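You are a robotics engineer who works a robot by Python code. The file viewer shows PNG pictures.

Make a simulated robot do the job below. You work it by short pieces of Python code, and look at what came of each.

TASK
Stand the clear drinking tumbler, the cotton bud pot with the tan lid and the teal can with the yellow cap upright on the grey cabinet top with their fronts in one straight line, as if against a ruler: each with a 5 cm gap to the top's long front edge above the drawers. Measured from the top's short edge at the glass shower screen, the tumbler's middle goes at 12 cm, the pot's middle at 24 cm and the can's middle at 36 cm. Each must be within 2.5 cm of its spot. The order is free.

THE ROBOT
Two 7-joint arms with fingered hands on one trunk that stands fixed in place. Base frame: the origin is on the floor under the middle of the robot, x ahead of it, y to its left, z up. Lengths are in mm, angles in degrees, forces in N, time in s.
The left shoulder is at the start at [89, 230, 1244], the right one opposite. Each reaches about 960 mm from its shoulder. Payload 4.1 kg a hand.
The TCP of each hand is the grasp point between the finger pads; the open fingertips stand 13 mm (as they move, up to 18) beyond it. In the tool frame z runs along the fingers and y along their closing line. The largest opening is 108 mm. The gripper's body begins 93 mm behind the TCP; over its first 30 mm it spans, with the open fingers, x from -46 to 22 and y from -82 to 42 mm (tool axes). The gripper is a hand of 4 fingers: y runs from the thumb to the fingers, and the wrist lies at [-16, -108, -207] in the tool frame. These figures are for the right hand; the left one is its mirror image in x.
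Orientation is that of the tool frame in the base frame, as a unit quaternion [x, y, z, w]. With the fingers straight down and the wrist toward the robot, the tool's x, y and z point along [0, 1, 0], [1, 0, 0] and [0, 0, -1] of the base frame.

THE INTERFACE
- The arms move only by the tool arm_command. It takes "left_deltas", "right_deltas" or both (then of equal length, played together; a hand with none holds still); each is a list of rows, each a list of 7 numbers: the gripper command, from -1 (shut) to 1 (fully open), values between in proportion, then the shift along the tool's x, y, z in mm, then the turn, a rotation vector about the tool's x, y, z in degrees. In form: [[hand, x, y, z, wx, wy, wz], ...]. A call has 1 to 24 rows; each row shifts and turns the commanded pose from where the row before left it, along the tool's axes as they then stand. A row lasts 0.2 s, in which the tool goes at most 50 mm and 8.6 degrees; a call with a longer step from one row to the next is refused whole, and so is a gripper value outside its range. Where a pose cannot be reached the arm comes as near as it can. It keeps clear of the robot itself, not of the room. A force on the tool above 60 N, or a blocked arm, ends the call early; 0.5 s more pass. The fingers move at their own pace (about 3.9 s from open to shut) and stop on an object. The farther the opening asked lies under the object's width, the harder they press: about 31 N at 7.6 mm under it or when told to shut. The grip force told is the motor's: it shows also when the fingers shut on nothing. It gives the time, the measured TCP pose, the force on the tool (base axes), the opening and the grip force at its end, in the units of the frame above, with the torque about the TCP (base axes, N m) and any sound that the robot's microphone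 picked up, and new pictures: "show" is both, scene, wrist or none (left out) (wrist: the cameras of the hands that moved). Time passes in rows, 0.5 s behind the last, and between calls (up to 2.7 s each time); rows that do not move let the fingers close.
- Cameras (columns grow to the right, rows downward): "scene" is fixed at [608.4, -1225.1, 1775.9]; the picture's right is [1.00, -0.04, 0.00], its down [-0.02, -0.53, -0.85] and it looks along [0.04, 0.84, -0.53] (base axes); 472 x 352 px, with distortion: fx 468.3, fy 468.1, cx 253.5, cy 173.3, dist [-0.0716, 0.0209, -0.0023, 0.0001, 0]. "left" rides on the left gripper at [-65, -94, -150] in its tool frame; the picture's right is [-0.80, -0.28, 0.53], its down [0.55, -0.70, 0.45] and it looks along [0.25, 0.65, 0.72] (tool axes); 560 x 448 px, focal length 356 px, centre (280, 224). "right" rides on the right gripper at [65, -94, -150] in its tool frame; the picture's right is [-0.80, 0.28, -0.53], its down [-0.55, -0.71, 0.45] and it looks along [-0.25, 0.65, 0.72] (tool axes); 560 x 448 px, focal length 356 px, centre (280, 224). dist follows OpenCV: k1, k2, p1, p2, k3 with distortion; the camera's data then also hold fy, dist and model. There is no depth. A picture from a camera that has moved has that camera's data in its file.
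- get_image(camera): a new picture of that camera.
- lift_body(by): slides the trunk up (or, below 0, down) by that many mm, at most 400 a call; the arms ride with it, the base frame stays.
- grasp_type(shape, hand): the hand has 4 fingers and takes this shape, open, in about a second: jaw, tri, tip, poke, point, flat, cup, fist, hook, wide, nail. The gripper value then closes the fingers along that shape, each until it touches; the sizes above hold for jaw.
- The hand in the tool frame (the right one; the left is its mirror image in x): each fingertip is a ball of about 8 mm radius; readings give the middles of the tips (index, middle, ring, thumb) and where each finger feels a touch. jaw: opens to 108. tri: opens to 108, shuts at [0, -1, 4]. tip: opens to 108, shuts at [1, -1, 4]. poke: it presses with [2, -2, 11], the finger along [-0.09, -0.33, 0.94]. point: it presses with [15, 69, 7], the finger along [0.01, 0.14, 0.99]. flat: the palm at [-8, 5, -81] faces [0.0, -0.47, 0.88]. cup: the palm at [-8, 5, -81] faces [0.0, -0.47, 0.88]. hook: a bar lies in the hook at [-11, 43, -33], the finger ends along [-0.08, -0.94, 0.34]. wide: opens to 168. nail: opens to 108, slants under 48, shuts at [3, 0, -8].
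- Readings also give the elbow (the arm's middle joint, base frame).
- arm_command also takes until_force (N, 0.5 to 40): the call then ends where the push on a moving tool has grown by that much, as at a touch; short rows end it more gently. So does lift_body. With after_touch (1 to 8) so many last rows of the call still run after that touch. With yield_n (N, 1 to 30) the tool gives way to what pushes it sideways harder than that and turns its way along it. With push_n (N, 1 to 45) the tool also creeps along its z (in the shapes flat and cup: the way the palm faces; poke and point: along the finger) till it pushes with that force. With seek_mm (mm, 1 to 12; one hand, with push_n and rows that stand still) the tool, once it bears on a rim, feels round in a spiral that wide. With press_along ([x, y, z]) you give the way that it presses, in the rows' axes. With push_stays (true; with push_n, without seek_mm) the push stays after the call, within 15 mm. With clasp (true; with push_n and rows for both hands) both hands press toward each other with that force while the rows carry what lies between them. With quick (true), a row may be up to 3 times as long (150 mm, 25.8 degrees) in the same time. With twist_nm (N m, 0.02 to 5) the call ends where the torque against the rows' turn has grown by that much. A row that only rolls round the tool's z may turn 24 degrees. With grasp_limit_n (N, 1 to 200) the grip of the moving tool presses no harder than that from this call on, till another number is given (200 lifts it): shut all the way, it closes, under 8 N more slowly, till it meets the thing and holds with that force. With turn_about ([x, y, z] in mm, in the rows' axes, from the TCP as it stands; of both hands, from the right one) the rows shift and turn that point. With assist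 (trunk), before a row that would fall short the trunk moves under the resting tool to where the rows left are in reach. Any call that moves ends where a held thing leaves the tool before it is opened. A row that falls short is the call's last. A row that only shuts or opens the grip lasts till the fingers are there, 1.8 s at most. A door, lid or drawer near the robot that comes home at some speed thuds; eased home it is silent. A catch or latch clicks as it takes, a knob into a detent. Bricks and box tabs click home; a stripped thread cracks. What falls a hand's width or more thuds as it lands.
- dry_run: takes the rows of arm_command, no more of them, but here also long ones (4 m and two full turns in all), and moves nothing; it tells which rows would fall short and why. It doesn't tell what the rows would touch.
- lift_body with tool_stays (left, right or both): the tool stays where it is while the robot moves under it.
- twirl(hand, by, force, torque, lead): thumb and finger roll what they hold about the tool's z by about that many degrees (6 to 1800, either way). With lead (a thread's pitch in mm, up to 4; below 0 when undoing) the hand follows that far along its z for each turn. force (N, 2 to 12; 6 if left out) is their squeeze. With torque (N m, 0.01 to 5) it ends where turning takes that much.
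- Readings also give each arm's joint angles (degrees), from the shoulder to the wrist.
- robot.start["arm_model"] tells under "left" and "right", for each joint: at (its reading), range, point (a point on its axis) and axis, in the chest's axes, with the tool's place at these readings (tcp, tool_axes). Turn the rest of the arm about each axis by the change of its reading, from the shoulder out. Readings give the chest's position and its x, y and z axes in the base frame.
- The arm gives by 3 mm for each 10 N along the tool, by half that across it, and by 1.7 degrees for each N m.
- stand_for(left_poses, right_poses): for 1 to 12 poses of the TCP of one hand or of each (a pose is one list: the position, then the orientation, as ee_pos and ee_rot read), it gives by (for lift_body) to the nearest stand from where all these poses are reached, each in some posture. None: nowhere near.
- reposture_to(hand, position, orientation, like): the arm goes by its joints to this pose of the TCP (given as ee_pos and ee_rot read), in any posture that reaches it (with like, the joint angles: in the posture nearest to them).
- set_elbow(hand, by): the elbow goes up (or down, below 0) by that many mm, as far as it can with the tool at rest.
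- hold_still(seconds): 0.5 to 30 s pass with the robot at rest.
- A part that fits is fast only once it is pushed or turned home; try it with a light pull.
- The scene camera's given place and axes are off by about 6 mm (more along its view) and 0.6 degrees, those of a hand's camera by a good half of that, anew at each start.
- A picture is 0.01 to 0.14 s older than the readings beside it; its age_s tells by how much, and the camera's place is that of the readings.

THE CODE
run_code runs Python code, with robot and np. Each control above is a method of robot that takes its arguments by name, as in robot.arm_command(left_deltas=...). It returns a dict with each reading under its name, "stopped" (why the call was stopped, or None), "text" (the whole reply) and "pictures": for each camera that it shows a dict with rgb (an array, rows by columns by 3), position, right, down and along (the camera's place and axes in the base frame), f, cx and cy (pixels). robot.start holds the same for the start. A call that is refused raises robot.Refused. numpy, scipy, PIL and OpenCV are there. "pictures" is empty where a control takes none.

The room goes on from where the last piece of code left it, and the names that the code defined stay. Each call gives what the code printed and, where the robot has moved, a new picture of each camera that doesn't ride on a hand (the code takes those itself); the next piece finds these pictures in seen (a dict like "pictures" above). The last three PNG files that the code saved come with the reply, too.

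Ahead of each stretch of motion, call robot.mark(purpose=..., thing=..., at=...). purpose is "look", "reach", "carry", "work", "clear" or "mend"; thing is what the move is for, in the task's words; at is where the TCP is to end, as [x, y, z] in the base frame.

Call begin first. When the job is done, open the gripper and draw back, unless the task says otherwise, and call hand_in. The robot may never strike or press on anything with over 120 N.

Request:
begin()

```text
The code runs in /workdir/runs/start0.
time: 0.0
left_ee_pos: [413.1, -24.9, 1289.6]
left_ee_rot: [0.706, 0.708, 0.0, 0.0]
left_force: [-0.8, -0.3, -0.1]
left_wrist_torque: [0.01, 0.01, 0.0]
left_gripper_width: 107.8
left_grip_force: 0.0
left_shape: jaw
left_fingertips: [[-8.8, 61.3, 4.2], [10.1, 61.0, 3.9], [27.5, 62.1, 0.4], [6.9, -60.9, 2.2]]
left_joint angles: [118.1, 42.6, -58.1, 110.3, -87.7, 105.3, -86.2]
left_elbow: [396.2, 308.0, 1460.2]
right_ee_pos: [474.8, -479.3, 1187.2]
right_ee_rot: [0.707, 0.707, 0.0, 0.0]
right_force: [-0.6, -0.6, -0.6]
right_wrist_torque: [0.0, 0.03, -0.02]
right_gripper_width: 108.0
right_grip_force: 0.1
right_shape: jaw
right_fingertips: [[9.0, 61.5, 4.3], [-9.7, 61.9, 4.3], [-28.1, 61.2, 0.2], [-6.9, -61.2, 1.9]]
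right_joint angles: [-0.6, 89.2, 32.3, 129.0, 86.2, -86.2, 38.5]
right_elbow: [98.6, -623.2, 1226.6]
trunk travel left (down, up): [-720.0, 220.0]
chest position: [3.9, -2.4, 1212.7]
chest axes: [[1.0, 0.0, -0.0029], [0.0, 1.0, 0.0019], [0.0029, -0.0019, 1.0]]
at 0 s; pictures: scene
```

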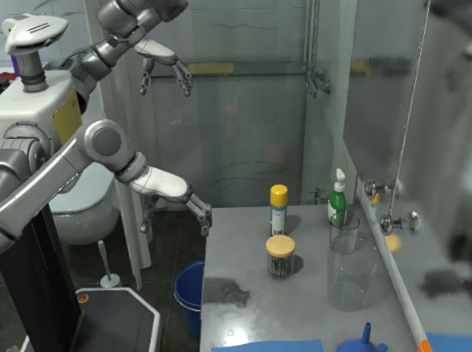

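```python
import numpy as np, cv2
from PIL import Image
print(robot.start.keys())
for k,v in robot.start.items():
    if k not in('pictures','text'): print(k,v)
def save(p,name,s=2,crop=None):
    im=p['rgb']
    if crop: im=im[crop[1]:crop[3],crop[0]:crop[2]]
    Image.fromarray(cv2.resize(np.ascontiguousarray(im),None,fx=s,fy=s,interpolation=cv2.INTER_CUBIC)).save(name)
P={}
for c in ['scene','left','right']:
    r=robot.get_image(camera=c)
    p=r['pictures'][c];P[c]=p
    print(c,{k:v for k,v in p.items() if k!='rgb'})
    save(p,c+'.png',3 if c=='scene' else 2)
```

```text
dict_keys(['stopped', 'text', 'time', 'left_ee_pos', 'left_ee_rot', 'left_force', 'left_wrist_torque', 'left_gripper_width', 'left_grip_force', 'left_shape', 'left_fingertips', 'left_joint angles', 'left_elbow', 'right_ee_pos', 'right_ee_rot', 'right_force', 'right_wrist_torque', 'right_gripper_width', 'right_grip_force', 'right_shape', 'right_fingertips', 'right_joint angles', 'right_elbow', 'trunk travel left (down, up)', 'chest position', 'chest axes', 'pictures', 'arm_model'])
stopped None
time 0.0
left_ee_pos [413.1, -24.9, 1289.6]
left_ee_rot [0.706, 0.708, 0.0, 0.0]
left_force [-0.8, -0.3, -0.1]
left_wrist_torque [0.01, 0.01, 0.0]
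left_gripper_width 107.8
left_grip_force 0.0
left_shape jaw
left_fingertips [[-8.8, 61.3, 4.2], [10.1, 61.0, 3.9], [27.5, 62.1, 0.4], [6.9, -60.9, 2.2]]
left_joint angles [118.1, 42.6, -58.1, 110.3, -87.7, 105.3, -86.2]
left_elbow [396.2, 308.0, 1460.2]
right_ee_pos [474.8, -479.3, 1187.2]
right_ee_rot [0.707, 0.707, 0.0, 0.0]
right_force [-0.6, -0.6, -0.6]
right_wrist_torque [0.0, 0.03, -0.02]
right_gripper_width 108.0
right_grip_force 0.1
right_shape jaw
right_fingertips [[9.0, 61.5, 4.3], [-9.7, 61.9, 4.3], [-28.1, 61.2, 0.2], [-6.9, -61.2, 1.9]]
right_joint angles [-0.6, 89.2, 32.3, 129.0, 86.2, -86.2, 38.5]
right_elbow [98.6, -623.2, 1226.6]
trunk travel left (down, up) [-720.0, 220.0]
chest position [3.9, -2.4, 1212.7]
chest axes [[1.0, 0.0, -0.0029], [0.0, 1.0, 0.0019], [0.0029, -0.0019, 1.0]]
arm_model {'left': {'at': [118.1, 42.63, -58.05, 110.34, -87.66, 105.34, -86.25], 'range': [[-66.0, 170.0], [-23.0, 147.0], [-147.0, 147.0], [2.0, 144.0], [-164.0, 164.0], [-115.0, 115.0], [-172.0, 172.0]], 'point': [[66.5, 168.0, 0.2], [85.6, 232.2, 30.7], [176.9, 265.0, 92.1], [392.2, 312.6, 247.7], [394.4, 209.4, 286.3], [295.6, -2.5, 286.3], [328.9, -2.6, 242.5]], 'axis': [[0.0008, -0.9559, -0.2937], [-0.4734, -0.2591, 0.8419], [-0.795, -0.2858, -0.535], [0.6024, -0.2684, -0.7518], [0.2095, 0.9619, -0.1755], [0.7942, -0.0627, 0.6044], [-0.6055, 0.0021, 0.7958]], 'slides': [False, False, False, False, False, False, False], 'tcp': [404.8, -19.3, 79.9], 'tool_axes': [[-0.0009, 1.0, -0.0034], [1.0, 0.0009, 0.0046], [0.0046, -0.0034, -1.0]]}, 'right': {'at': [-0.57, 89.24, 32.35, 129.04, 86.22, -86.23, 38.53], 'range': [[-66.0, 170.0], [-23.0, 147.0], [-147.0, 147.0], [2.0, 144.0], [-164.0, 164.0], [-115.0, 115.0], [-172.0, 172.0]], 'point': [[66.5, -163.3, 0.8], [66.3, -236.9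, 1.0], [65.9, -351.8, -0.4], [91.9, -620.0, 13.3], [178.5, -578.9, 67.7], [359.1, -489.9, 186.4], [392.4, -490.0, 142.7]], 'axis': [[-0.0009, -0.9548, 0.2974], [-1.0, 0.0029, 0.0066], [-0.003, -0.9999, -0.0114], [-0.5295, -0.008, 0.8482], [0.6608, 0.6231, 0.4184], [0.4959, -0.7809, 0.3798], [0.6056, -0.0024, -0.7957]], 'slides': [False, False, False, False, False, False, False], 'tcp': [468.3, -474.3, -20.1], 'tool_axes': [[-0.0003, 1.0, -0.0033], [1.0, 0.0003, 0.0048], [0.0048, -0.0033, -1.0]]}}
scene {'position': array([  608.4, -1225.1,  1775.9]), 'right': array([ 0.9991, -0.0424,  0.    ]), 'down': array([-0.0227, -0.5342, -0.8451]), 'along': array([ 0.0358,  0.8443, -0.5347]), 'f': 468.3, 'cx': 253.5, 'cy': 173.3, 'fy': 468.1, 'dist': array([-0.0716,  0.0209, -0.0023,  0.0001,  0.    ]), 'model': 'radial', 'age_s': 0.046}
left {'position': array([ 319. ,  -88.9, 1440.8]), 'right': array([-0.2833, -0.7985, -0.5311]), 'down': array([-0.7071,  0.5481, -0.4467]), 'along': array([ 0.6478,  0.249 , -0.72  ]), 'f': 355.9, 'cx': 280.0, 'cy': 224.0, 'age_s': 0.017}
right {'position': array([ 381.3, -414.2, 1337.3]), 'right': array([ 0.2831, -0.7987,  0.531 ]), 'down': array([-0.7058, -0.5483, -0.4486]), 'along': array([ 0.6494, -0.2478, -0.7189]), 'f': 355.9, 'cx': 280.0, 'cy': 224.0, 'age_s': 0.039}
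at 0 s; pictures: scene.png, left.png, right.png
```

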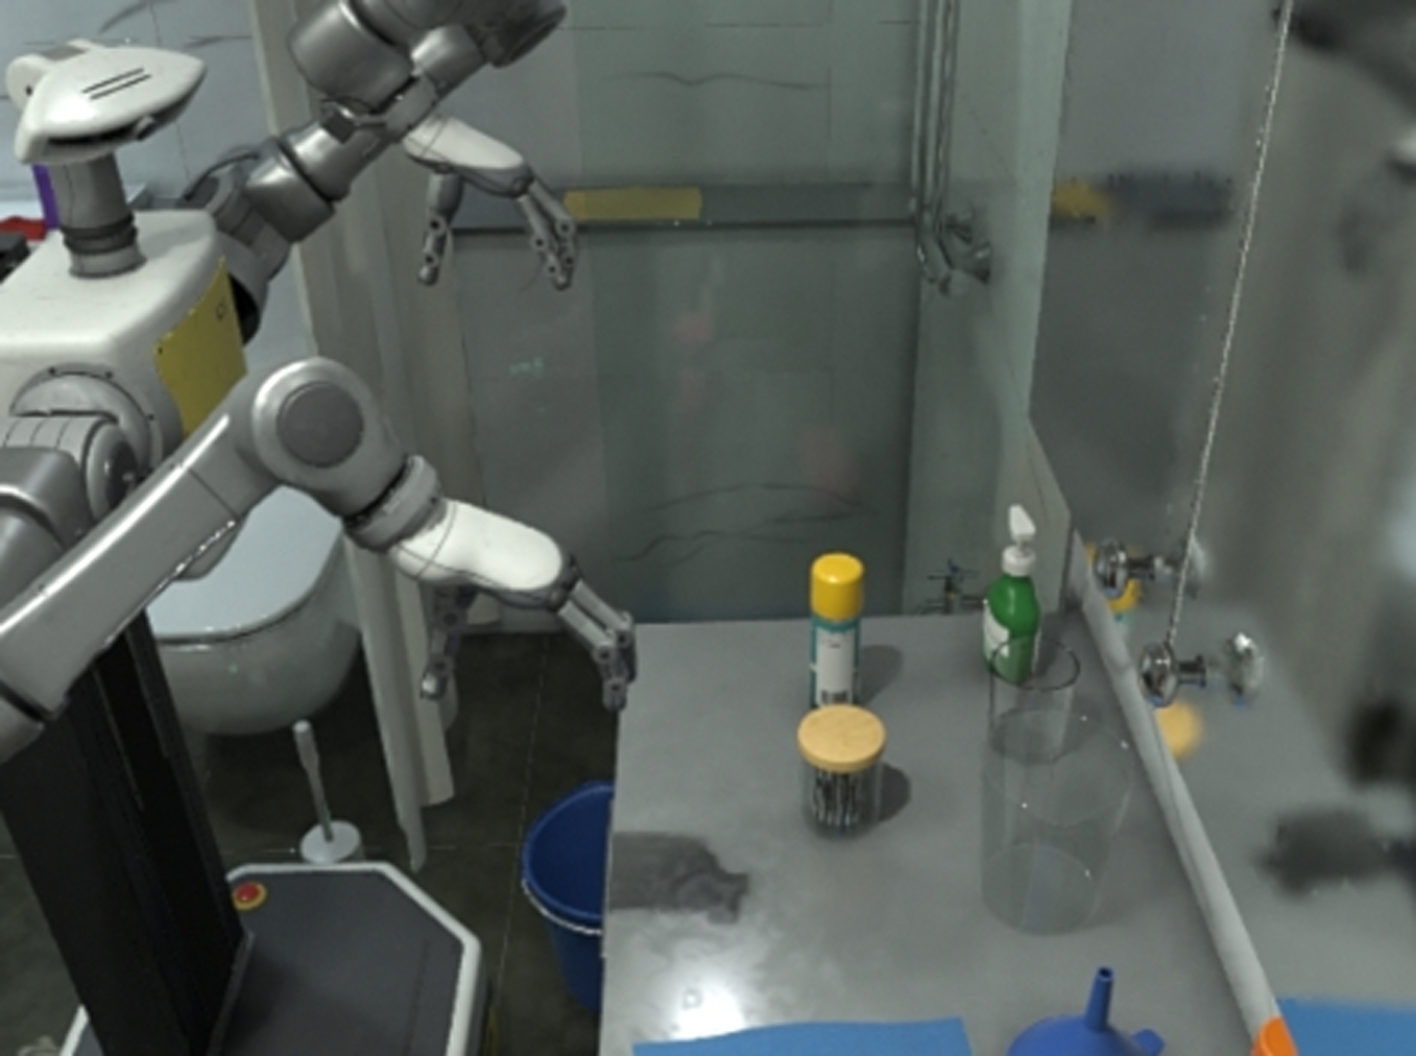

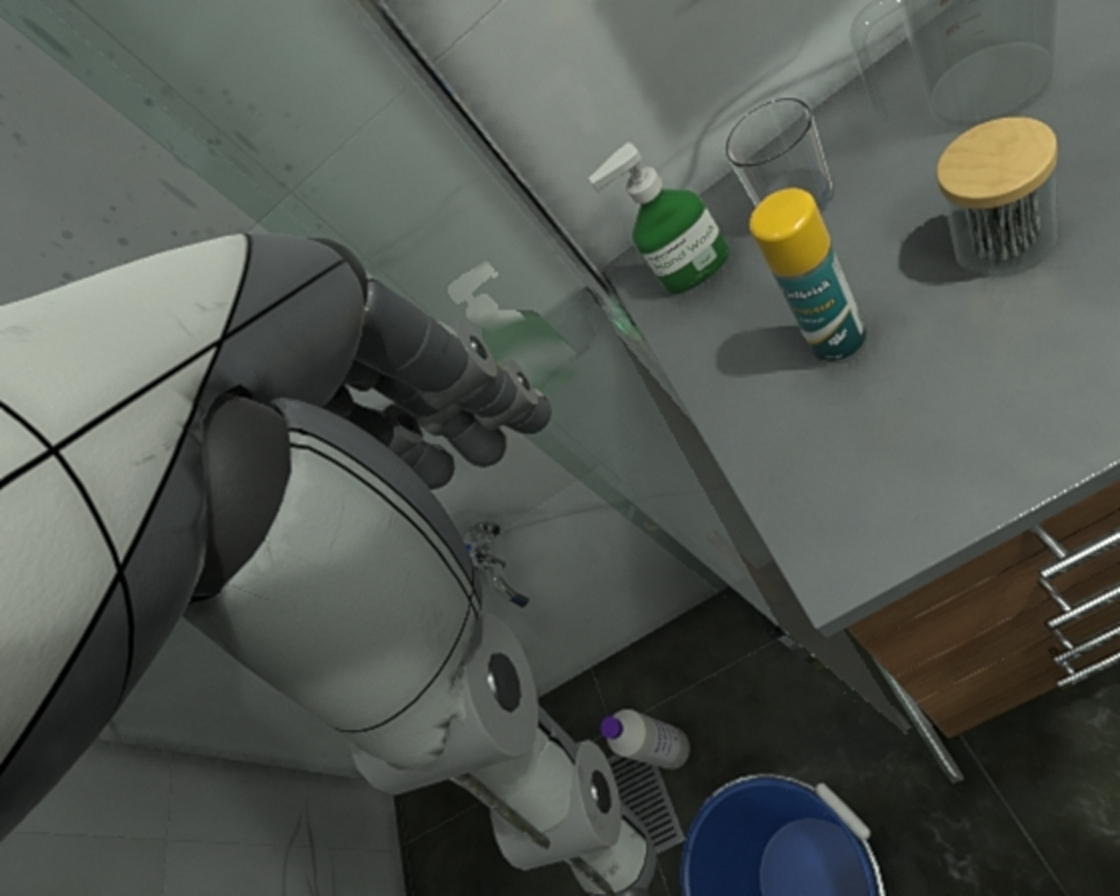

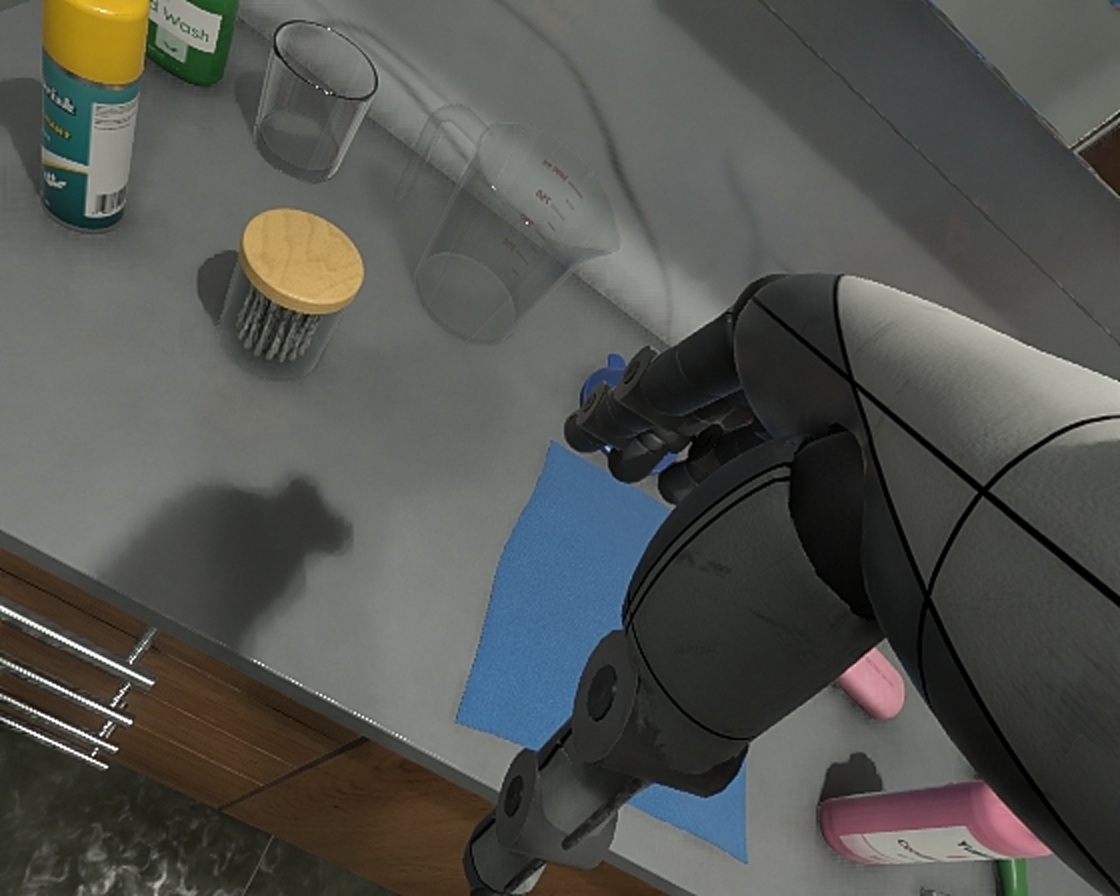

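```python
def avg(c,n=6):
    ims=[]
    for i in range(n):
        p=robot.get_image(camera=c)['pictures'][c]; ims.append(p['rgb'].astype(float))
    p=dict(p); p['rgb']=np.clip(np.mean(ims,0),0,255).astype(np.uint8); return p
for c in P: P[c]=avg(c,4)
from PIL import ImageDraw
def grid(p,name,crop,s=6,step=10,gain=1.0,pts=None,lines=None):
    x0,y0,x1,y1=crop
    im=p['rgb'][y0:y1,x0:x1].astype(float)
    im=np.clip((im-im.mean())*gain+ (im.mean() if gain==1 else 128),0,255).astype(np.uint8)
    im=Image.fromarray(cv2.resize(im,None,fx=s,fy=s,interpolation=cv2.INTER_CUBIC))
    d=ImageDraw.Draw(im)
    f=lambda u,v:((u-x0+.5)*s,(v-y0+.5)*s)
    for x in range((x0+step-1)//step*step,x1,step):
        X=f(x,0)[0]; d.line([(X,0),(X,8)],fill=(255,255,0)); d.text((X-8,9),str(x),fill=(255,255,0))
        for y in range((y0+step-1)//step*step,y1,step):
            Y=f(0,y)[1]; d.point([(X,Y),(X+1,Y),(X,Y+1),(X+1,Y+1)],fill=(255,255,0))
    for y in range((y0+step-1)//step*step,y1,step):
        Y=f(0,y)[1]; d.line([(0,Y),(8,Y)],fill=(255,255,0)); d.text((10,Y-5),str(y),fill=(255,255,0))
    if pts is not None:
        for u,v in pts:
            X,Y=f(u,v); d.ellipse([X-1,Y-1,X+1,Y+1],fill=(255,0,0))
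    if lines:
        for L in lines: d.line([f(*q) for q in L],fill=(255,0,0))
    im.save(name)
grid(P['scene'],'a.png',(190,160,400,352),6)
grid(P['left'],'b.png',(280,0,560,340),4)
grid(P['right'],'c.png',(0,0,330,220),4)
```

```text
at 0 s; pictures: a.png, b.png, c.png
```

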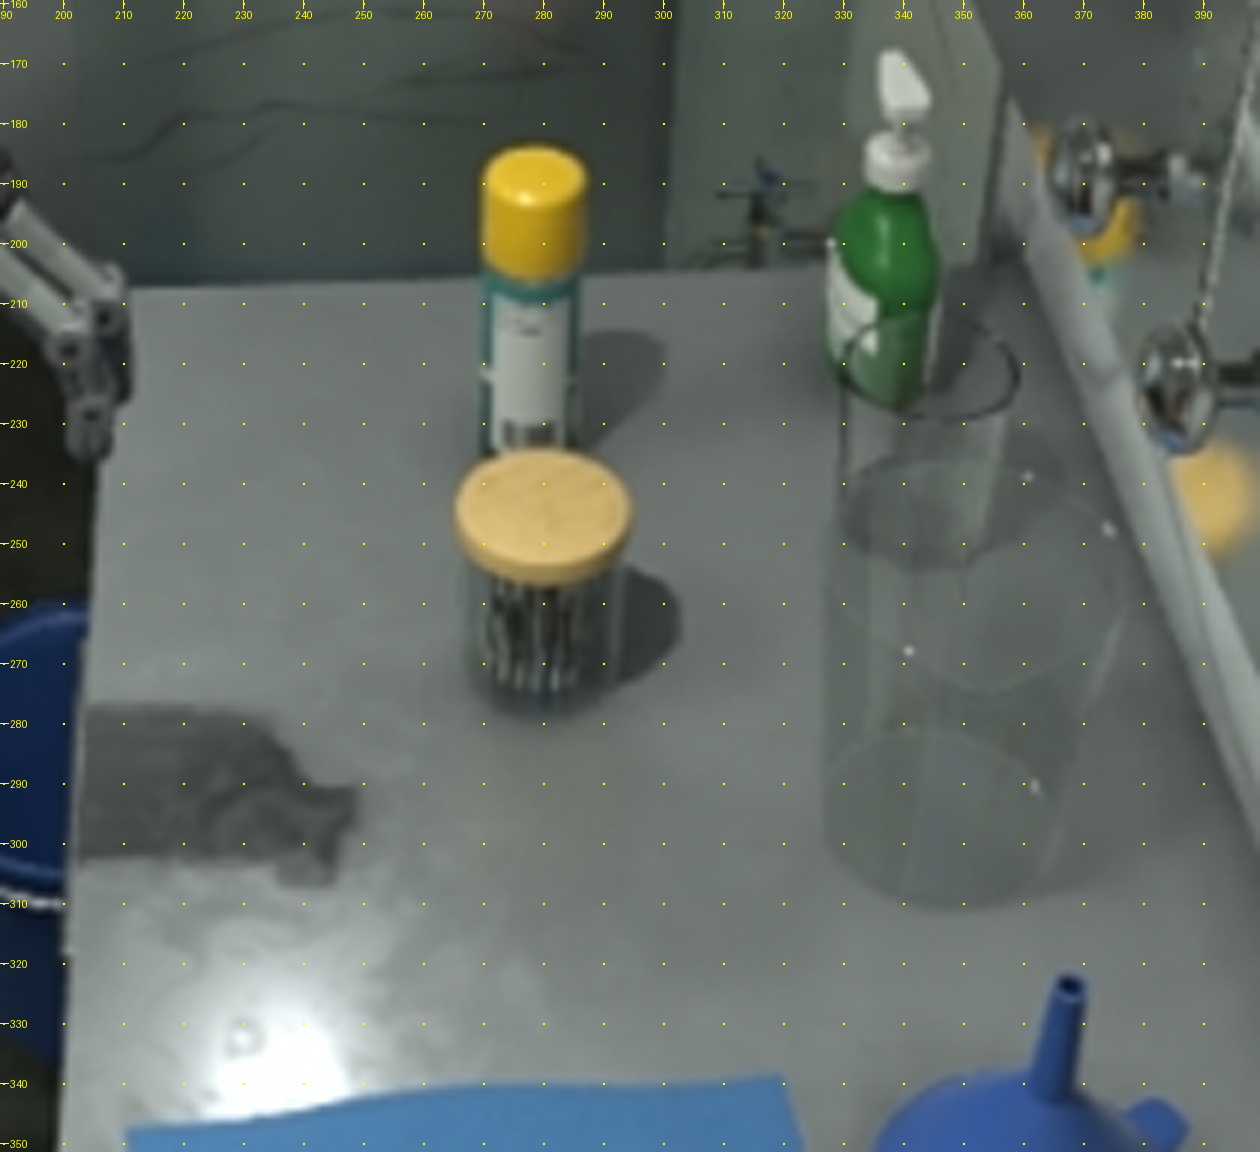

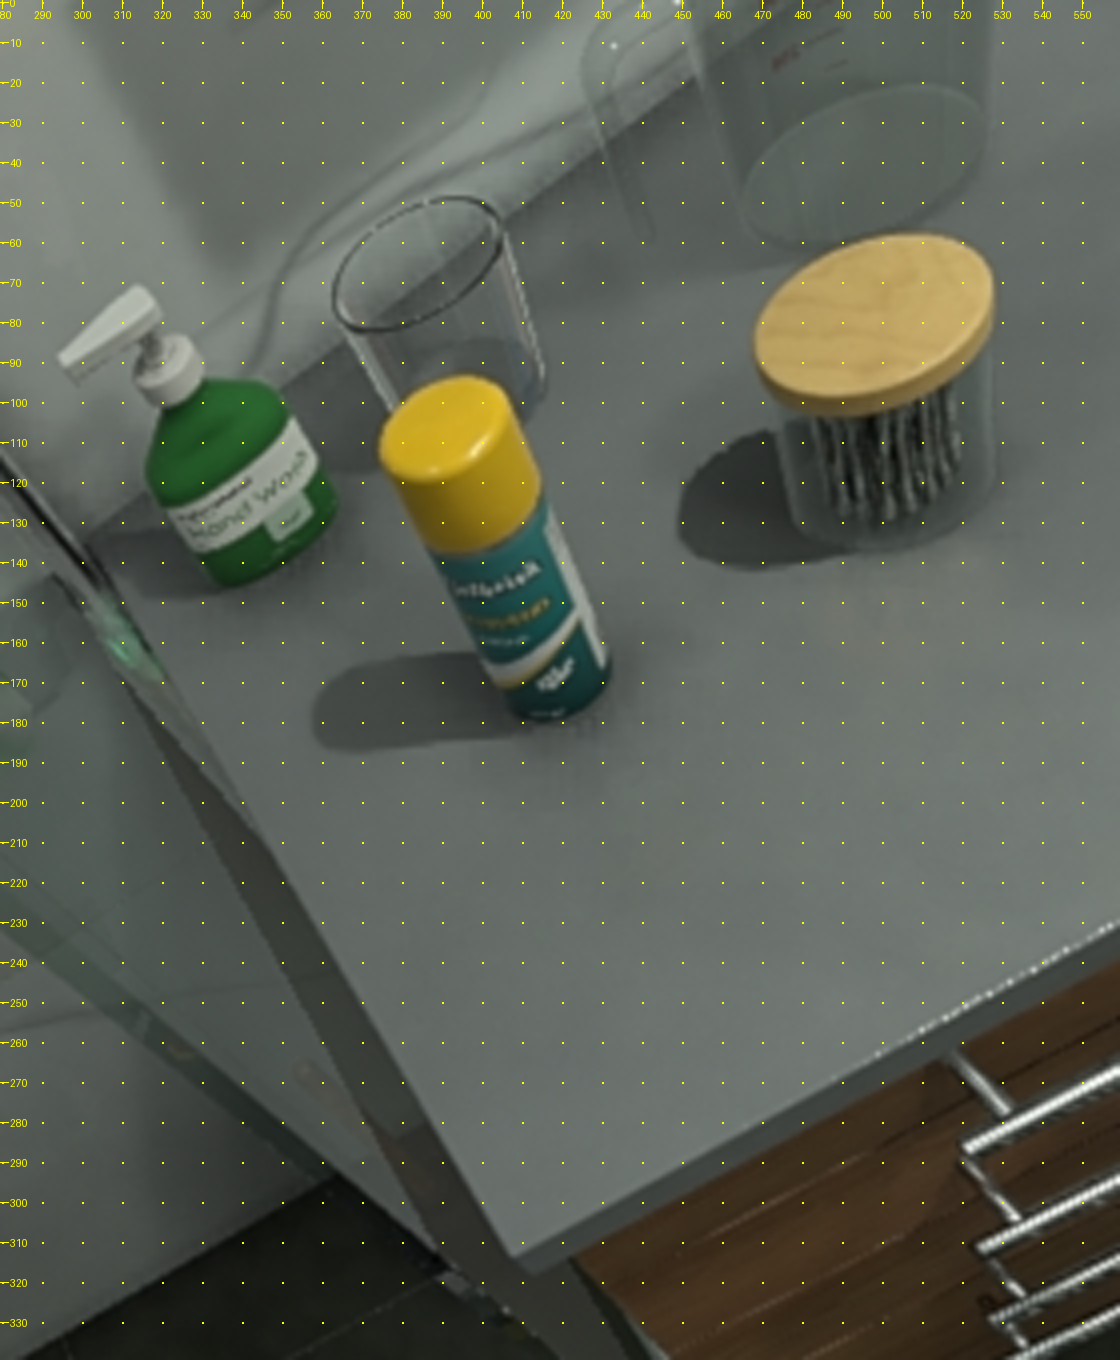

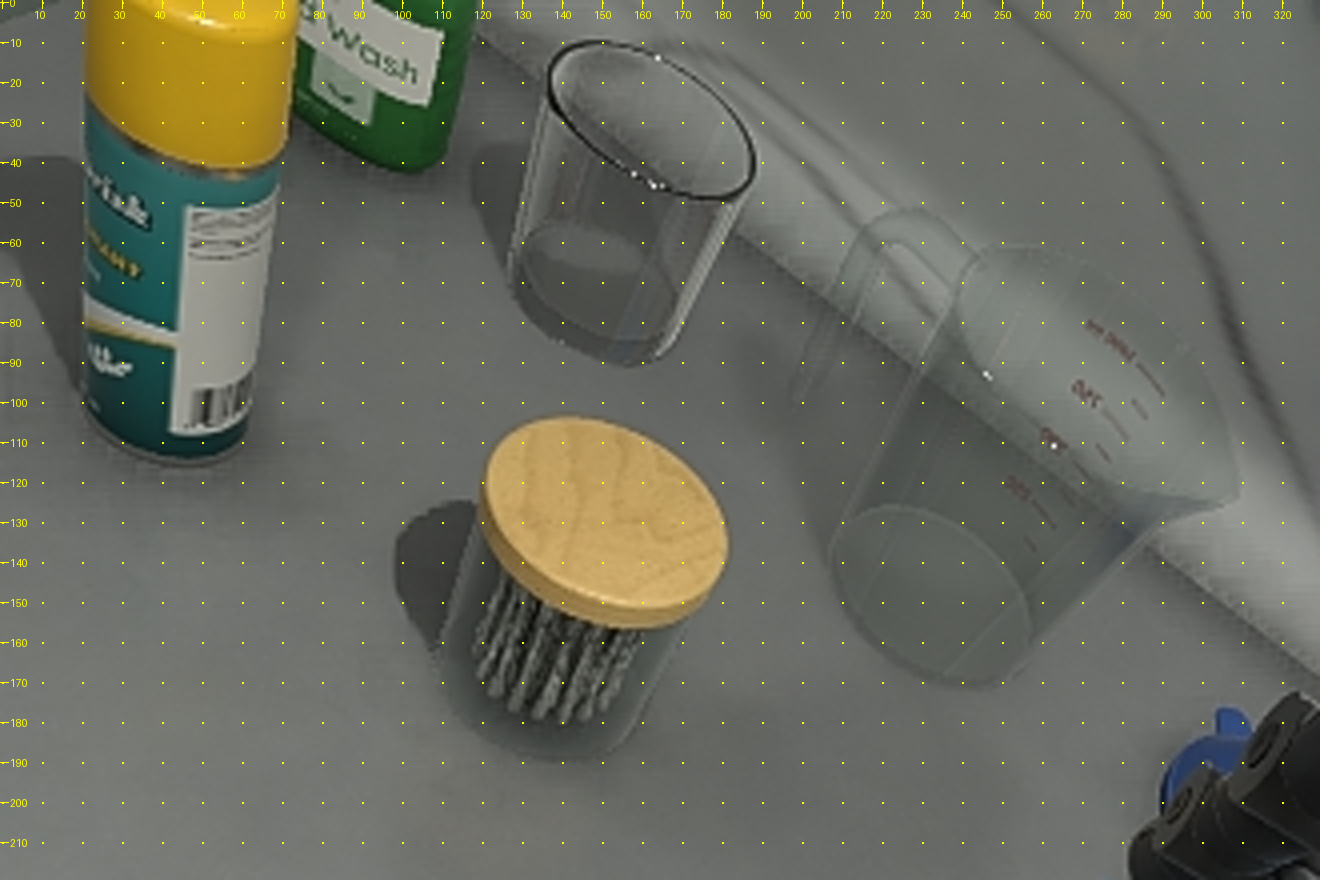

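```python
from scipy.spatial.transform import Rotation as Rot
from scipy.optimize import least_squares
np.set_printoptions(precision=1,suppress=True,linewidth=150)
def Rc(p): return np.array([p['right'],p['down'],p['along']])
def ray(p,u,v):
    if 'dist' in p:
        K=np.array([[p['f'],0,p['cx']],[0,p['fy'],p['cy']],[0,0,1]])
        x,y=cv2.undistortPoints(np.array([[[u,v]]],float),K,np.array(p['dist']))[0,0]
    else: x,y=(u-p['cx'])/p['f'],(v-p['cy'])/p['f']
    d=Rc(p).T@np.array([x,y,1]); return np.array(p['position']),d/np.linalg.norm(d)
def proj(p,X):
    X=np.atleast_2d(X).astype(float); q=(X-p['position'])@Rc(p).T
    x,y=q[:,0]/q[:,2],q[:,1]/q[:,2]
    if 'dist' in p:
        k1,k2,p1,p2,k3=p['dist']; r=x*x+y*y; s=1+k1*r+k2*r*r
        x,y=x*s+2*p1*x*y+p2*(r+2*x*x), y*s+p1*(r+2*y*y)+2*p2*x*y
    return np.c_[x*p['f']+p['cx'],y*p.get('fy',p['f'])+p['cy']]
def tri(obs):
    A=np.zeros((3,3));b=np.zeros(3)
    for p,u,v in obs:
        o,d=ray(p,u,v);M=np.eye(3)-np.outer(d,d);A+=M;b+=M@o
    X=np.linalg.solve(A,b)
    return X,[ (proj(p,X)[0]-[u,v]).round(1) for p,u,v in obs]
def onz(p,u,v,z):
    o,d=ray(p,u,v);return o+d*(z-o[2])/d[2]
S,L,R=P['scene'],P['left'],P['right']
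print('lid',tri([(S,280,244),(L,498,78),(R,151,127.5)]))
print('tumbler rim',tri([(S,344.5,220.5),(L,384,65.3),(R,162,29.3)]))
print('can top',tri([(S,278.5,188.5),(L,390.3,105.5)]))
print('jug bottom',tri([(S,345.5,296),(L,495.5,41.5),(R,232,148.5)]))
print('tumbler bottom',tri([(S,341.5,246),(R,148,73)]))
print('cloth corner',tri([(S,320,338.5),(R,276.5,220.5)]),tri([(S,210.3,347.3),(R,228,360.5)]))
for z in (840,850,860,870):
    print(z,'L corner',onz(L,407.5,313.5,z),'L front',onz(L,559,230,z),'L side',onz(L,345,209,z),'R front',onz(R,0,264.5,z),onz(R,200,367.5,z),'S',onz(S,205.5,240,z),onz(S,199,350,z),onz(S,212,207.5,z),onz(S,300,204.7,z))
```

```text
lid (array([ 711.7, -329. ,  992.6]), [array([-0.7,  0.9]), array([1.1, 2.2]), array([ 1.9, -4.5])])
tumbler rim (array([ 896.2, -240.1,  991. ]), [array([-0.1,  1. ]), array([1.7, 2.3]), array([ 1.3, -5.2])])
can top (array([ 721.5, -181.4, 1066.1]), [array([ 0.4, -0.5]), array([1.1, 0.7])])
jug bottom (array([ 868.5, -428.1,  902.1]), [array([-0.7,  1. ]), array([1.1, 2.3]), array([ 1.8, -3.8])])
tumbler bottom (array([ 895.8, -241.3,  899.7]), [array([-0.7,  1.4]), array([-0. , -2.7])])
cloth corner (array([ 782.6, -554.3,  902.5]), [array([-1.7,  1.8]), array([ 0.3, -3.2])]) (array([ 536.8, -565.7,  903.8]), [array([-1.9,  0.9]), array([ 0.5, -3.8])])
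840 L corner [535.5 -29.7 840. ] L front [ 536.3 -282.   840. ] L side [790.1 -28.6 840. ] R front [ 526.3 -281.   840. ] [ 528.3 -555.4  840. ] S [ 508.2 -122.5  840. ] [ 509.5 -521.8  840. ] [522.9  44.  840. ] [819.8  47.3 840. ]
850 L corner [531.9 -30.7 850. ] L front [ 532.7 -278.8  850. ] L side [782.3 -29.6 850. ] R front [ 523.4 -283.7  850. ] [ 525.3 -552.5  850. ] S [ 509.3 -134.3  850. ] [ 510.6 -529.3  850. ] [523.8  30.5 850. ] [817.5  33.7 850. ]
860 L corner [528.3 -31.7 860. ] L front [ 529.1 -275.6  860. ] L side [774.4 -30.6 860. ] R front [ 520.5 -286.3  860. ] [ 522.4 -549.7  860. ] S [ 510.4 -146.1  860. ] [ 511.6 -536.8  860. ] [524.7  16.9 860. ] [815.3  20.1 860. ]
870 L corner [524.7 -32.6 870. ] L front [ 525.5 -272.4  870. ] L side [766.6 -31.6 870. ] R front [ 517.6 -289.   870. ] [ 519.4 -546.9  870. ] S [ 511.5 -157.9  870. ] [ 512.7 -544.4  870. ] [525.6   3.4 870. ] [813.    6.6 870. ]
at 0 s; pictures: none, as the robot has not moved
```

```python
from scipy.ndimage import map_coordinates, gaussian_filter
def edgepts(p,a,b,n=20,w=3,sign=0,chan=None):
    g=p['rgb'].astype(float).mean(2) if chan is None else chan
    g=gaussian_filter(g,0.6)
    a=np.array(a,float);b=np.array(b,float);t=(b-a)/np.linalg.norm(b-a);nn=np.array([-t[1],t[0]])
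    out=[];ss=np.arange(-w,w+.01,.1)
    for f in np.linspace(0,1,n):
        c=a+(b-a)*f
        pr=np.mean([map_coordinates(g,(c+t*k+ss[:,None]*nn)[:,::-1].T,order=3,mode='nearest') for k in(-2,-1,0,1,2)],0)
        dg=np.gradient(pr); dg=np.abs(dg) if sign==0 else dg*sign
        out.append(c+ss[np.argmax(dg)]*nn)
    return np.array(out)
E={}
E['Lf']=edgepts(L,(411,311.5),(482,273),12,2.5)
E['Lf2']=edgepts(L,(490,269),(556,232.5),12,2.5,-1)
E['Ls']=edgepts(L,(347,212),(405,309),15,3)
E['Rf']=edgepts(R,(3,266),(225,380),25,3,-1)
E['Sf']=edgepts(S,(205.5,240),(199,349),20,2.5)
E['Ss']=np.r_[edgepts(S,(215,207.5),(266,205.8),10,2.5),edgepts(S,(290,205),(299,204.7),3,2.5)]
r0=robot.start
def pose(r,h): return np.array(r[h+'_ee_pos']),Rot.from_quat(r[h+'_ee_rot'])
def tips(r,h):
    p,Q=pose(r,h);return p+Q.apply(r[h+'_fingertips'])
grid(S,'a.png',(120,50,330,352),4,pts=np.r_[E['Sf'],E['Ss'],proj(S,tips(r0,'left')),proj(S,tips(r0,'right'))])
grid(L,'b.png',(190,150,560,448),3,20,pts=np.r_[E['Lf'],E['Lf2'],E['Ls'],proj(L,tips(r0,'left'))])
grid(R,'c.png',(0,170,400,448),3,20,pts=np.r_[E['Rf'],proj(R,tips(r0,'right'))])
```

```text
at 0 s; pictures: a.png, b.png, c.png
```

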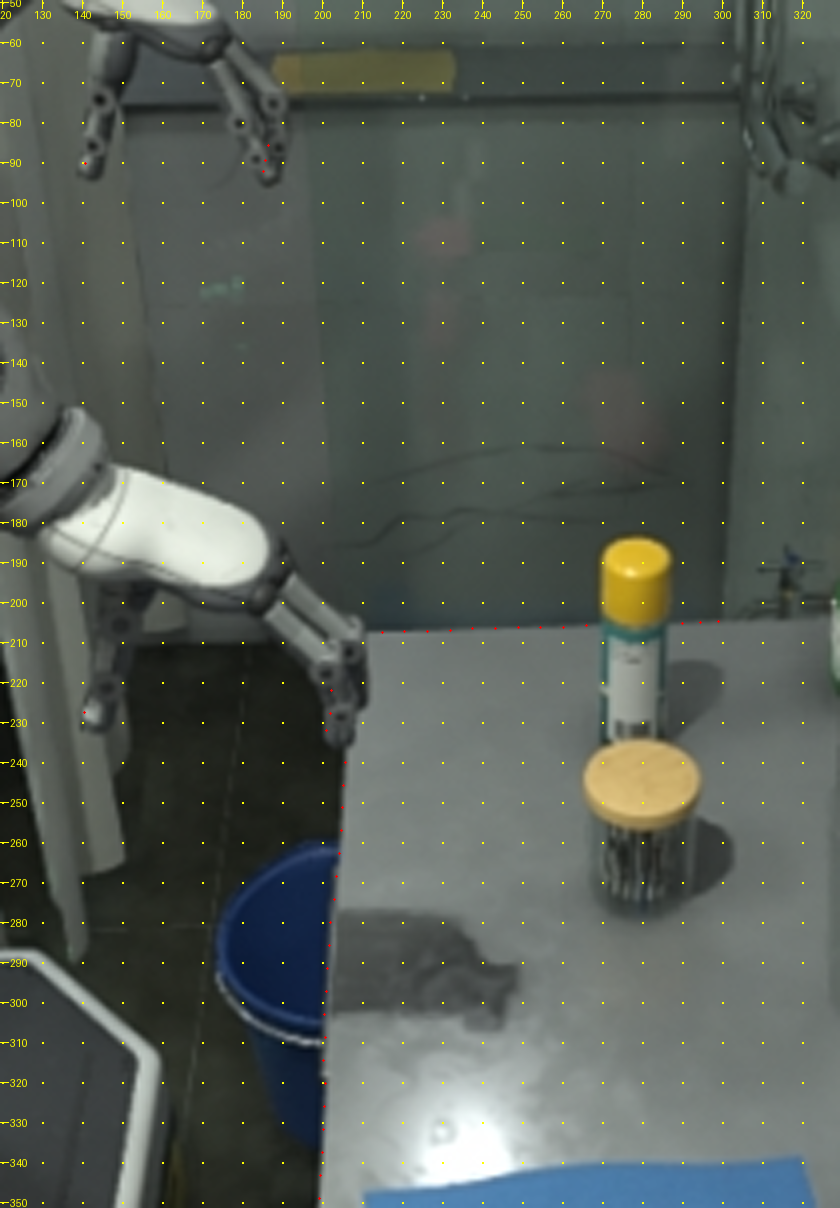

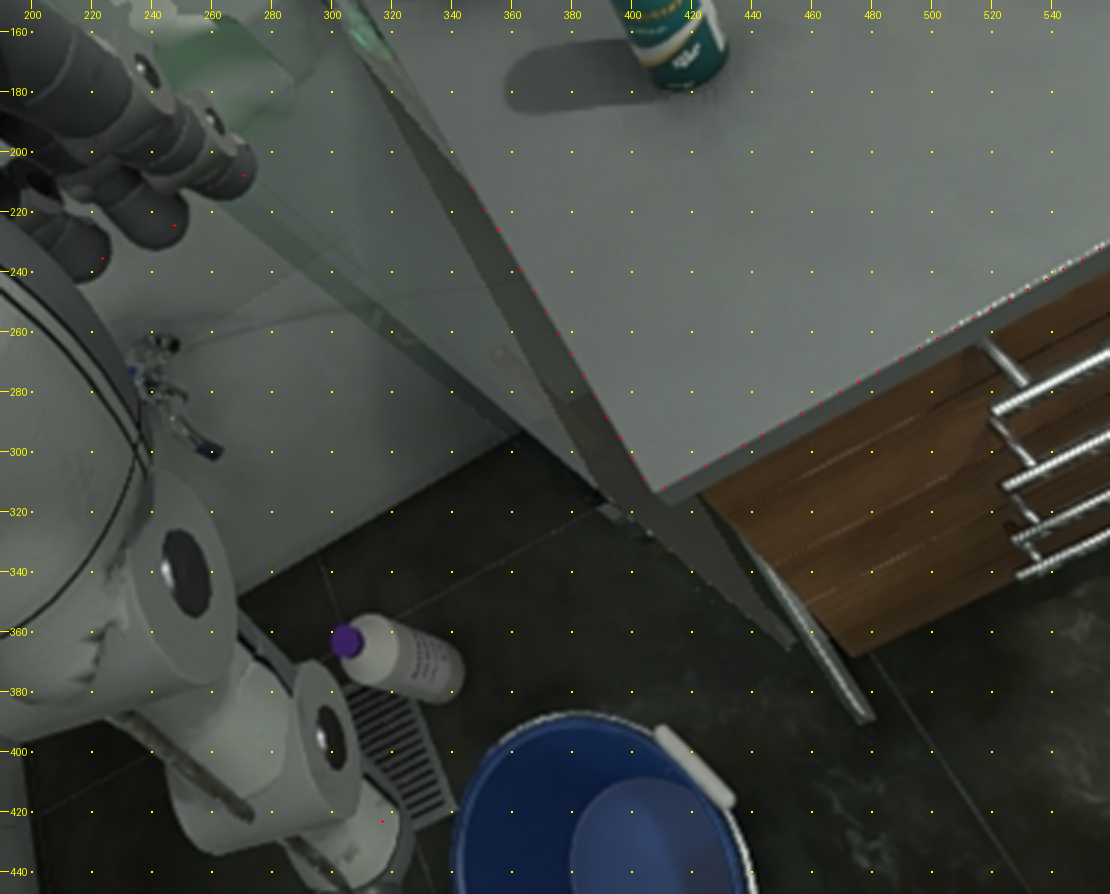

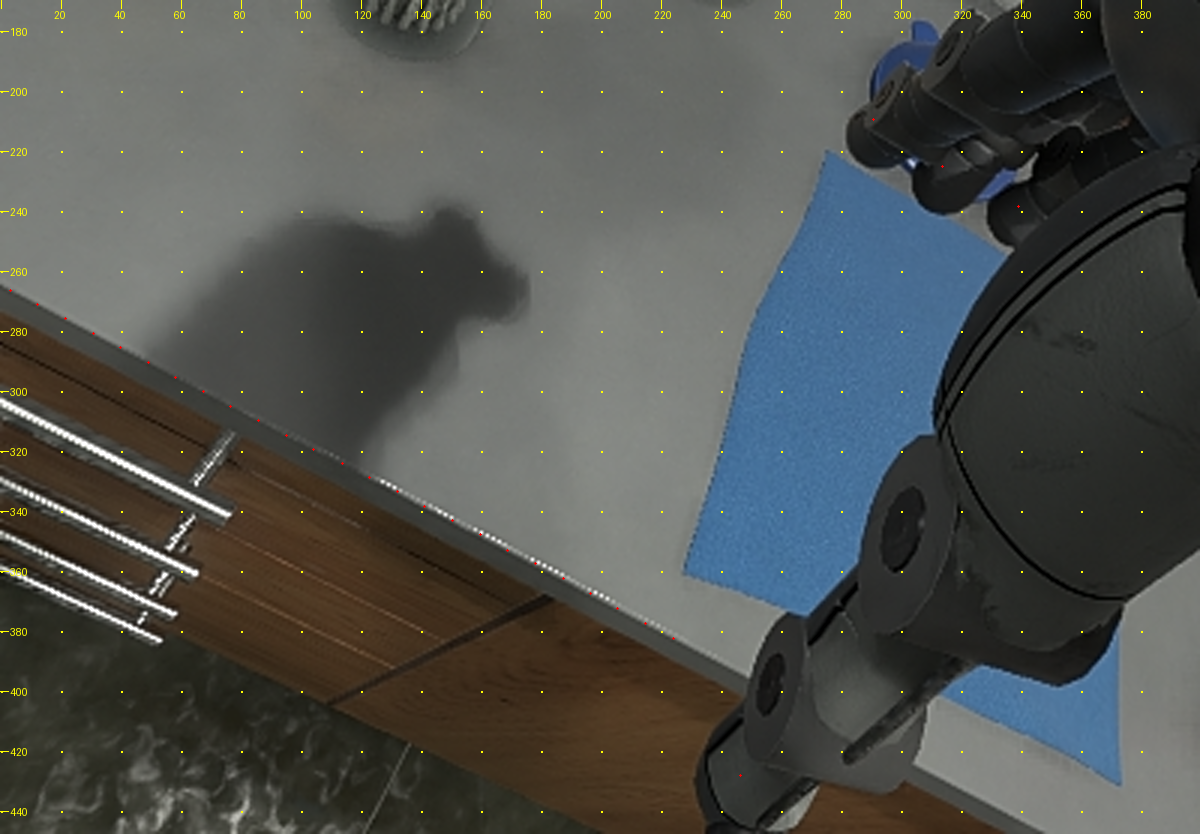

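```python
def cv(l,s,o): return np.array(l,float)/s-0.5+o
cR=lambda l:cv(l,4,(0,0)); cL=lambda l:cv(l,4,(280,0)); cS=lambda l:cv(l,6,(190,160))
# (picture, cam name, object, circle, pts)
OB=[]
def add(p,c,name,pts): OB.append((p,c,name,np.array(pts,float)))
add(R,'right','t_top',cR([(548,80),(565,48),(605,41),(660,58),(715,95),(748,135),(755,165),(740,192),(710,198),(660,187),(610,158),(570,122)]))
add(R,'right','t_bot',cR([(510,280),(525,312),(560,342),(600,361),(630,366),(660,355)]))
add(R,'right','p_top',cR([(485,490),(500,447),(540,421),(580,417),(640,432),(690,467),(722,513),(727,545),(705,590),(650,607),(580,595),(520,555)]))
add(R,'right','p_lid',cR([(480,515),(500,560),(550,603),(600,623),(650,629),(700,610)]))
add(R,'right','p_bot',cR([(440,680),(465,720),(510,750),(560,762),(610,750)]))
add(R,'right','c_bot',cR([(85,415),(115,447),(150,461),(190,466),(230,455)]))
add(R,'right','c_cap',cR([(88,100),(130,140),(180,163),(230,172),(275,162)]))
add(L,'left','t_top',cL([(334,295),(350,255),(390,218),(430,201),(465,197),(495,212),(502,238),(480,280),(440,311),(400,327),(365,330),(340,318)]))
add(L,'left','p_top',cL([(756,340),(775,295),(830,252),(900,234),(960,243),(992,285),(975,335),(930,372),(870,394),(820,396),(775,380)]))
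add(L,'left','p_lid',cL([(765,390),(800,412),(850,414),(910,399),(960,368),(990,325)]))
add(L,'left','p_bot',cL([(795,515),(830,543),(880,550),(940,535),(985,500)]))
add(L,'left','c_top',cL([(381,445),(395,408),(430,383),(465,375),(497,388)]))
add(L,'left','c_cap',cL([(430,545),(470,551),(510,533),(538,495)]))
add(L,'left','c_bot',cL([(512,710),(545,721),(585,708),(610,675)]))
add(S,'scene','p_top',cS([(456,508),(480,467),(543,449),(605,466),(631,508),(605,548),(543,565),(480,548)]))
add(S,'scene','p_lid',cS([(543,582),(490,570),(600,567)]))
add(S,'scene','p_bot',cS([(470,680),(500,712),(545,721),(590,708)]))
add(S,'scene','c_top',cS([(483,178),(505,152),(535,146),(570,154),(587,180)]))
add(S,'scene','c_cap',cS([(535,283),(495,273),(575,272)]))
add(S,'scene','t_top',cS([(841,368),(870,325),(925,311),(985,330),(1018,375),(995,410),(945,420),(880,407)]))
add(S,'scene','t_bot',cS([(840,525),(870,558),(920,570),(965,555)]))
add(R,'right','j_bot',cR([(832,555),(850,515),(895,505),(960,525),(1010,572),(1030,630),(1010,675),(970,688),(910,670),(855,620)]))
add(L,'left','j_bot',cL([(742,205),(765,155),(820,110),(880,88),(935,85),(980,110),(985,150),(950,200),(780,246)]))
add(S,'scene','j_bot',cS([(825,810),(860,750),(925,730),(1000,752),(1043,820),(1015,890),(950,910),(870,890)]))
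add(R,'right','j_top',cR([(957,300),(975,260),(1020,244),(1090,262),(1170,325),(1220,405),(1100,480),(1050,443),(985,372)]))
add(S,'scene','j_top',cS([(826,570),(870,480),(950,458),(1028,476),(1108,528),(1075,665),(990,690),(908,650)]))
add(L,'left','front',np.r_[E['Lf'],E['Lf2']]);add(L,'left','side',E['Ls']);add(R,'right','front',E['Rf']);add(S,'scene','front',E['Sf']);add(S,'scene','side',E['Ss'])
PT=[(S,'scene',tips(r0,'right')[3],(143.2,228.3),1.0),(S,'scene',tips(r0,'right')[2],(204,232.5),1.0),(S,'scene',tips(r0,'left')[3],(141.7,91),1.0),(S,'scene',tips(r0,'left')[0],(186.7,92.7),1.0)]
par=dict(z=900,fx=514,sy=-36,ang=0,tx=896,ty=-240,th=92,tr=38,trb=33,px=712,py=-329,ph=92,pl=82,pr=36,prb=35,cx=721,cy=-181,ch=165,cc=120,cr=23,jx=868,jy=-428,jr=48,jrt=60,jh=140)
for c in ('scene','left','right'):
    for i in range(6): par[c+str(i)]=0
def corr(p,c,q):
    p=dict(p);M=Rc(p);d=np.array([q[c+str(i)] for i in range(6)])
    p['position']=p['position']+M.T@d[:3]
    M=Rot.from_rotvec(np.radians(d[3:])).as_matrix()@M
    p['right'],p['down'],p['along']=M;return p
def circ(q,n):
    z=q['z']; k=n[5:]; n=n[:5]; o=n[0]
    h,r={'t_top':('th','tr'),'t_bot':(0,'trb'),'p_top':('ph','pr'),'p_lid':('pl','pr'),'p_bot':(0,'prb'),'c_top':('ch','cr'),'c_cap':('cc','cr'),'c_bot':(0,'cr'),'j_bot':(0,'jr'),'j_top':('jh','jrt')}[n]
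    return q[o+'x'+k],q[o+'y'+k],z+(q[h] if h else 0),q[r]
def res1(q,p,c,n,pts):
    p=corr(p,c,q)
    if n in('front','side'):
        a=np.radians(q['ang']);o=np.array([q['fx'],q['sy'],q['z']])
        d=np.array([np.sin(a),-np.cos(a),0]) if n=='front' else np.array([np.cos(a),np.sin(a),0])
        X=np.array([onz(p,u,v,q['z']) for u,v in pts]);Y=o+np.outer((X-o)@d,d);T=np.tile(d,(len(X),1))
    else:
        x,y,z,r=circ(q,n);C=np.array([x,y,z])
        X=np.array([onz(p,u,v,z) for u,v in pts]);e=(X-C);e/=np.linalg.norm(e,axis=1)[:,None];Y=C+r*e;T=np.cross([0,0,1],e)
    a=proj(p,Y);t=proj(p,Y+T*.1)-a;t/=np.linalg.norm(t,axis=1)[:,None]
    e=pts-a;return e[:,0]*t[:,1]-e[:,1]*t[:,0]
EXTRA=[]
def fit(par,verbose=True):
    keys=list(par)
    def f(x):
        q=dict(zip(keys,x));r=[res1(q,*o)/0.7 for o in OB]
        for p,c,X,uv,s in PT: r.append((proj(corr(p,c,q),X)[0]-uv)/s)
        for c,sp,sr in(('scene',[3.5,3.5,6],.35),('left',[2,2,3],.22),('right',[2,2,3],.22)):
            r.append(np.array([q[c+str(i)] for i in range(6)])/np.r_[sp,[sr]*3])
        for k,v,s in EXTRA: r.append([(q[k]-v)/s])
        return np.concatenate(r)
    s=least_squares(f,[float(par[k]) for k in keys],loss='soft_l1',f_scale=2)
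    sd=np.sqrt(np.diag(np.linalg.pinv(s.jac.T@s.jac)))
    q=dict(zip(keys,s.x))
    if verbose:
        print(', '.join(f'{k} {v:.2f}±{e:.1f}' for k,v,e in zip(keys,s.x,sd)))
        print([(o[1][0],o[2],round(float(np.sqrt(np.mean(res1(q,*o)**2))),2)) for o in OB])
    return q
q=fit(par)
```

```text
z 899.75±2.7, fx 509.05±1.6, sy -36.67±2.7, ang 0.07±0.2, tx 893.95±2.7, ty -238.27±2.3, th 91.19±0.9, tr 39.12±0.3, trb 34.81±0.8, px 709.74±1.9, py -326.08±1.9, ph 92.64±0.9, pl 82.80±1.0, pr 36.92±0.3, prb 34.49±0.5, cx 718.10±1.9, cy -180.22±2.2, ch 162.90±1.5, cc 120.08±1.0, cr 22.82±0.4, jx 868.46±2.6, jy -425.78±2.1, jr 48.96±0.4, jrt 59.72±0.6, jh 142.02±1.0, scene0 -2.00±2.7, scene1 -1.43±2.3, scene2 -6.04±4.7, scene3 0.06±0.1, scene4 0.06±0.1, scene5 -0.29±0.2, left0 4.51±2.4, left1 0.42±1.7, left2 4.26±1.9, left3 0.31±0.2, left4 -0.04±0.1, left5 -0.13±0.1, right0 -0.78±1.7, right1 -2.57±1.6, right2 -4.95±1.5, right3 -0.20±0.2, right4 0.11±0.2, right5 -0.16±0.1
[('r', 't_top', 0.29), ('r', 't_bot', 0.43), ('r', 'p_top', 0.37), ('r', 'p_lid', 0.3), ('r', 'p_bot', 0.21), ('r', 'c_bot', 0.6), ('r', 'c_cap', 0.5), ('l', 't_top', 0.23), ('l', 'p_top', 0.4), ('l', 'p_lid', 0.34), ('l', 'p_bot', 0.54), ('l', 'c_top', 0.52), ('l', 'c_cap', 0.42), ('l', 'c_bot', 0.89), ('s', 'p_top', 0.21), ('s', 'p_lid', 0.23), ('s', 'p_bot', 0.58), ('s', 'c_top', 0.27), ('s', 'c_cap', 0.39), ('s', 't_top', 0.3), ('s', 't_bot', 0.28), ('r', 'j_bot', 0.47), ('l', 'j_bot', 0.36), ('s', 'j_bot', 0.95), ('r', 'j_top', 0.53), ('s', 'j_top', 1.16), ('l', 'front', 0.09), ('l', 'side', 0.11), ('r', 'front', 0.25), ('s', 'front', 0.56), ('s', 'side', 0.14)]
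at 0 s; pictures: none, as the robot has not moved
```

```python
S2,L2,R2=corr(S,'scene',q),corr(L,'left',q),corr(R,'right',q)
print('wall',onz(L2,302,131,900),onz(L2,450,21,900),onz(R2,190,62,900),onz(R2,320,162,900),onz(S2,398,305,900),onz(S2,362,220,900))
print('soap neck',tri([(S2,339,186),(L2,321.5,91.5)]))
print('soap nozzle',tri([(S2,338,168.5),(L2,295,90)]),tri([(S2,341,176),(L2,316,74)]))
print('soap base',[onz(L2,*u,900) for u in[(335,146),(350,141),(364,128)]],[onz(R2,*u,900) for u in[(75,30),(90,39),(102,42),(110,38)]])
print('handle tip',tri([(L2,442,58),(R2,198,99)]))
print('handle top',tri([(L2,436,4),(R2,223,55)]))
print('glass floor',onz(L2,388,316,0),onz(L2,400,322,0), onz(L2,365,294,0))
print('glass edge',[onz(L2,*u,z) for u,z in[((200,160),1200),((300,240),900),((10,10),1300)]])
grid(R,'c.png',(100,0,330,190),5,gain=3)
grid(L,'b.png',(280,0,560,190),4,gain=2.5)
grid(S,'a.png',(150,0,472,352),4,20,gain=2)
```

```text
wall [998.6 -42.1 900. ] [ 993.8 -417.9  900. ] [ 995.2 -269.4  900. ] [ 992.9 -592.9  900. ] [ 989.9 -463.3  900. ] [ 980.9 -124.7  900. ]
soap neck (array([ 898.6, -121.4, 1025.3]), [array([-0.1,  0.1]), array([-0.1, -0. ])])
soap nozzle (array([ 899.8,  -84. , 1061.9]), [array([-0., -0.]), array([0.1, 0. ])]) (array([ 898.6, -128.9, 1063.2]), [array([-0.3,  0.5]), array([-0.7, -0.4])])
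soap base [array([891. , -85.2, 900. ]), array([ 876.7, -115.9,  900. ]), array([ 883.8, -153.5,  900. ])] [array([ 876.2, -117.9,  900. ]), array([ 879.8, -141.2,  900. ]), array([ 891.2, -154.8,  900. ]), array([ 911.6, -156. ,  900. ])]
handle tip (array([ 874.8, -332.4,  937.1]), [array([0., 0.]), array([ 0., -0.])])
handle top (array([ 860.3, -338.3, 1045.5]), [array([0.9, 2.4]), array([ 1.7, -2.1])])
glass floor [857.4 126.2   0. ] [813.9  96.    0. ] [988.3 167.5   0. ]
glass edge [array([ 695.3,   57.8, 1200. ]), array([733.,  69., 900.]), array([3546.8, 1228.4, 1300. ])]
at 0 s; pictures: c.png, b.png, a.png
```

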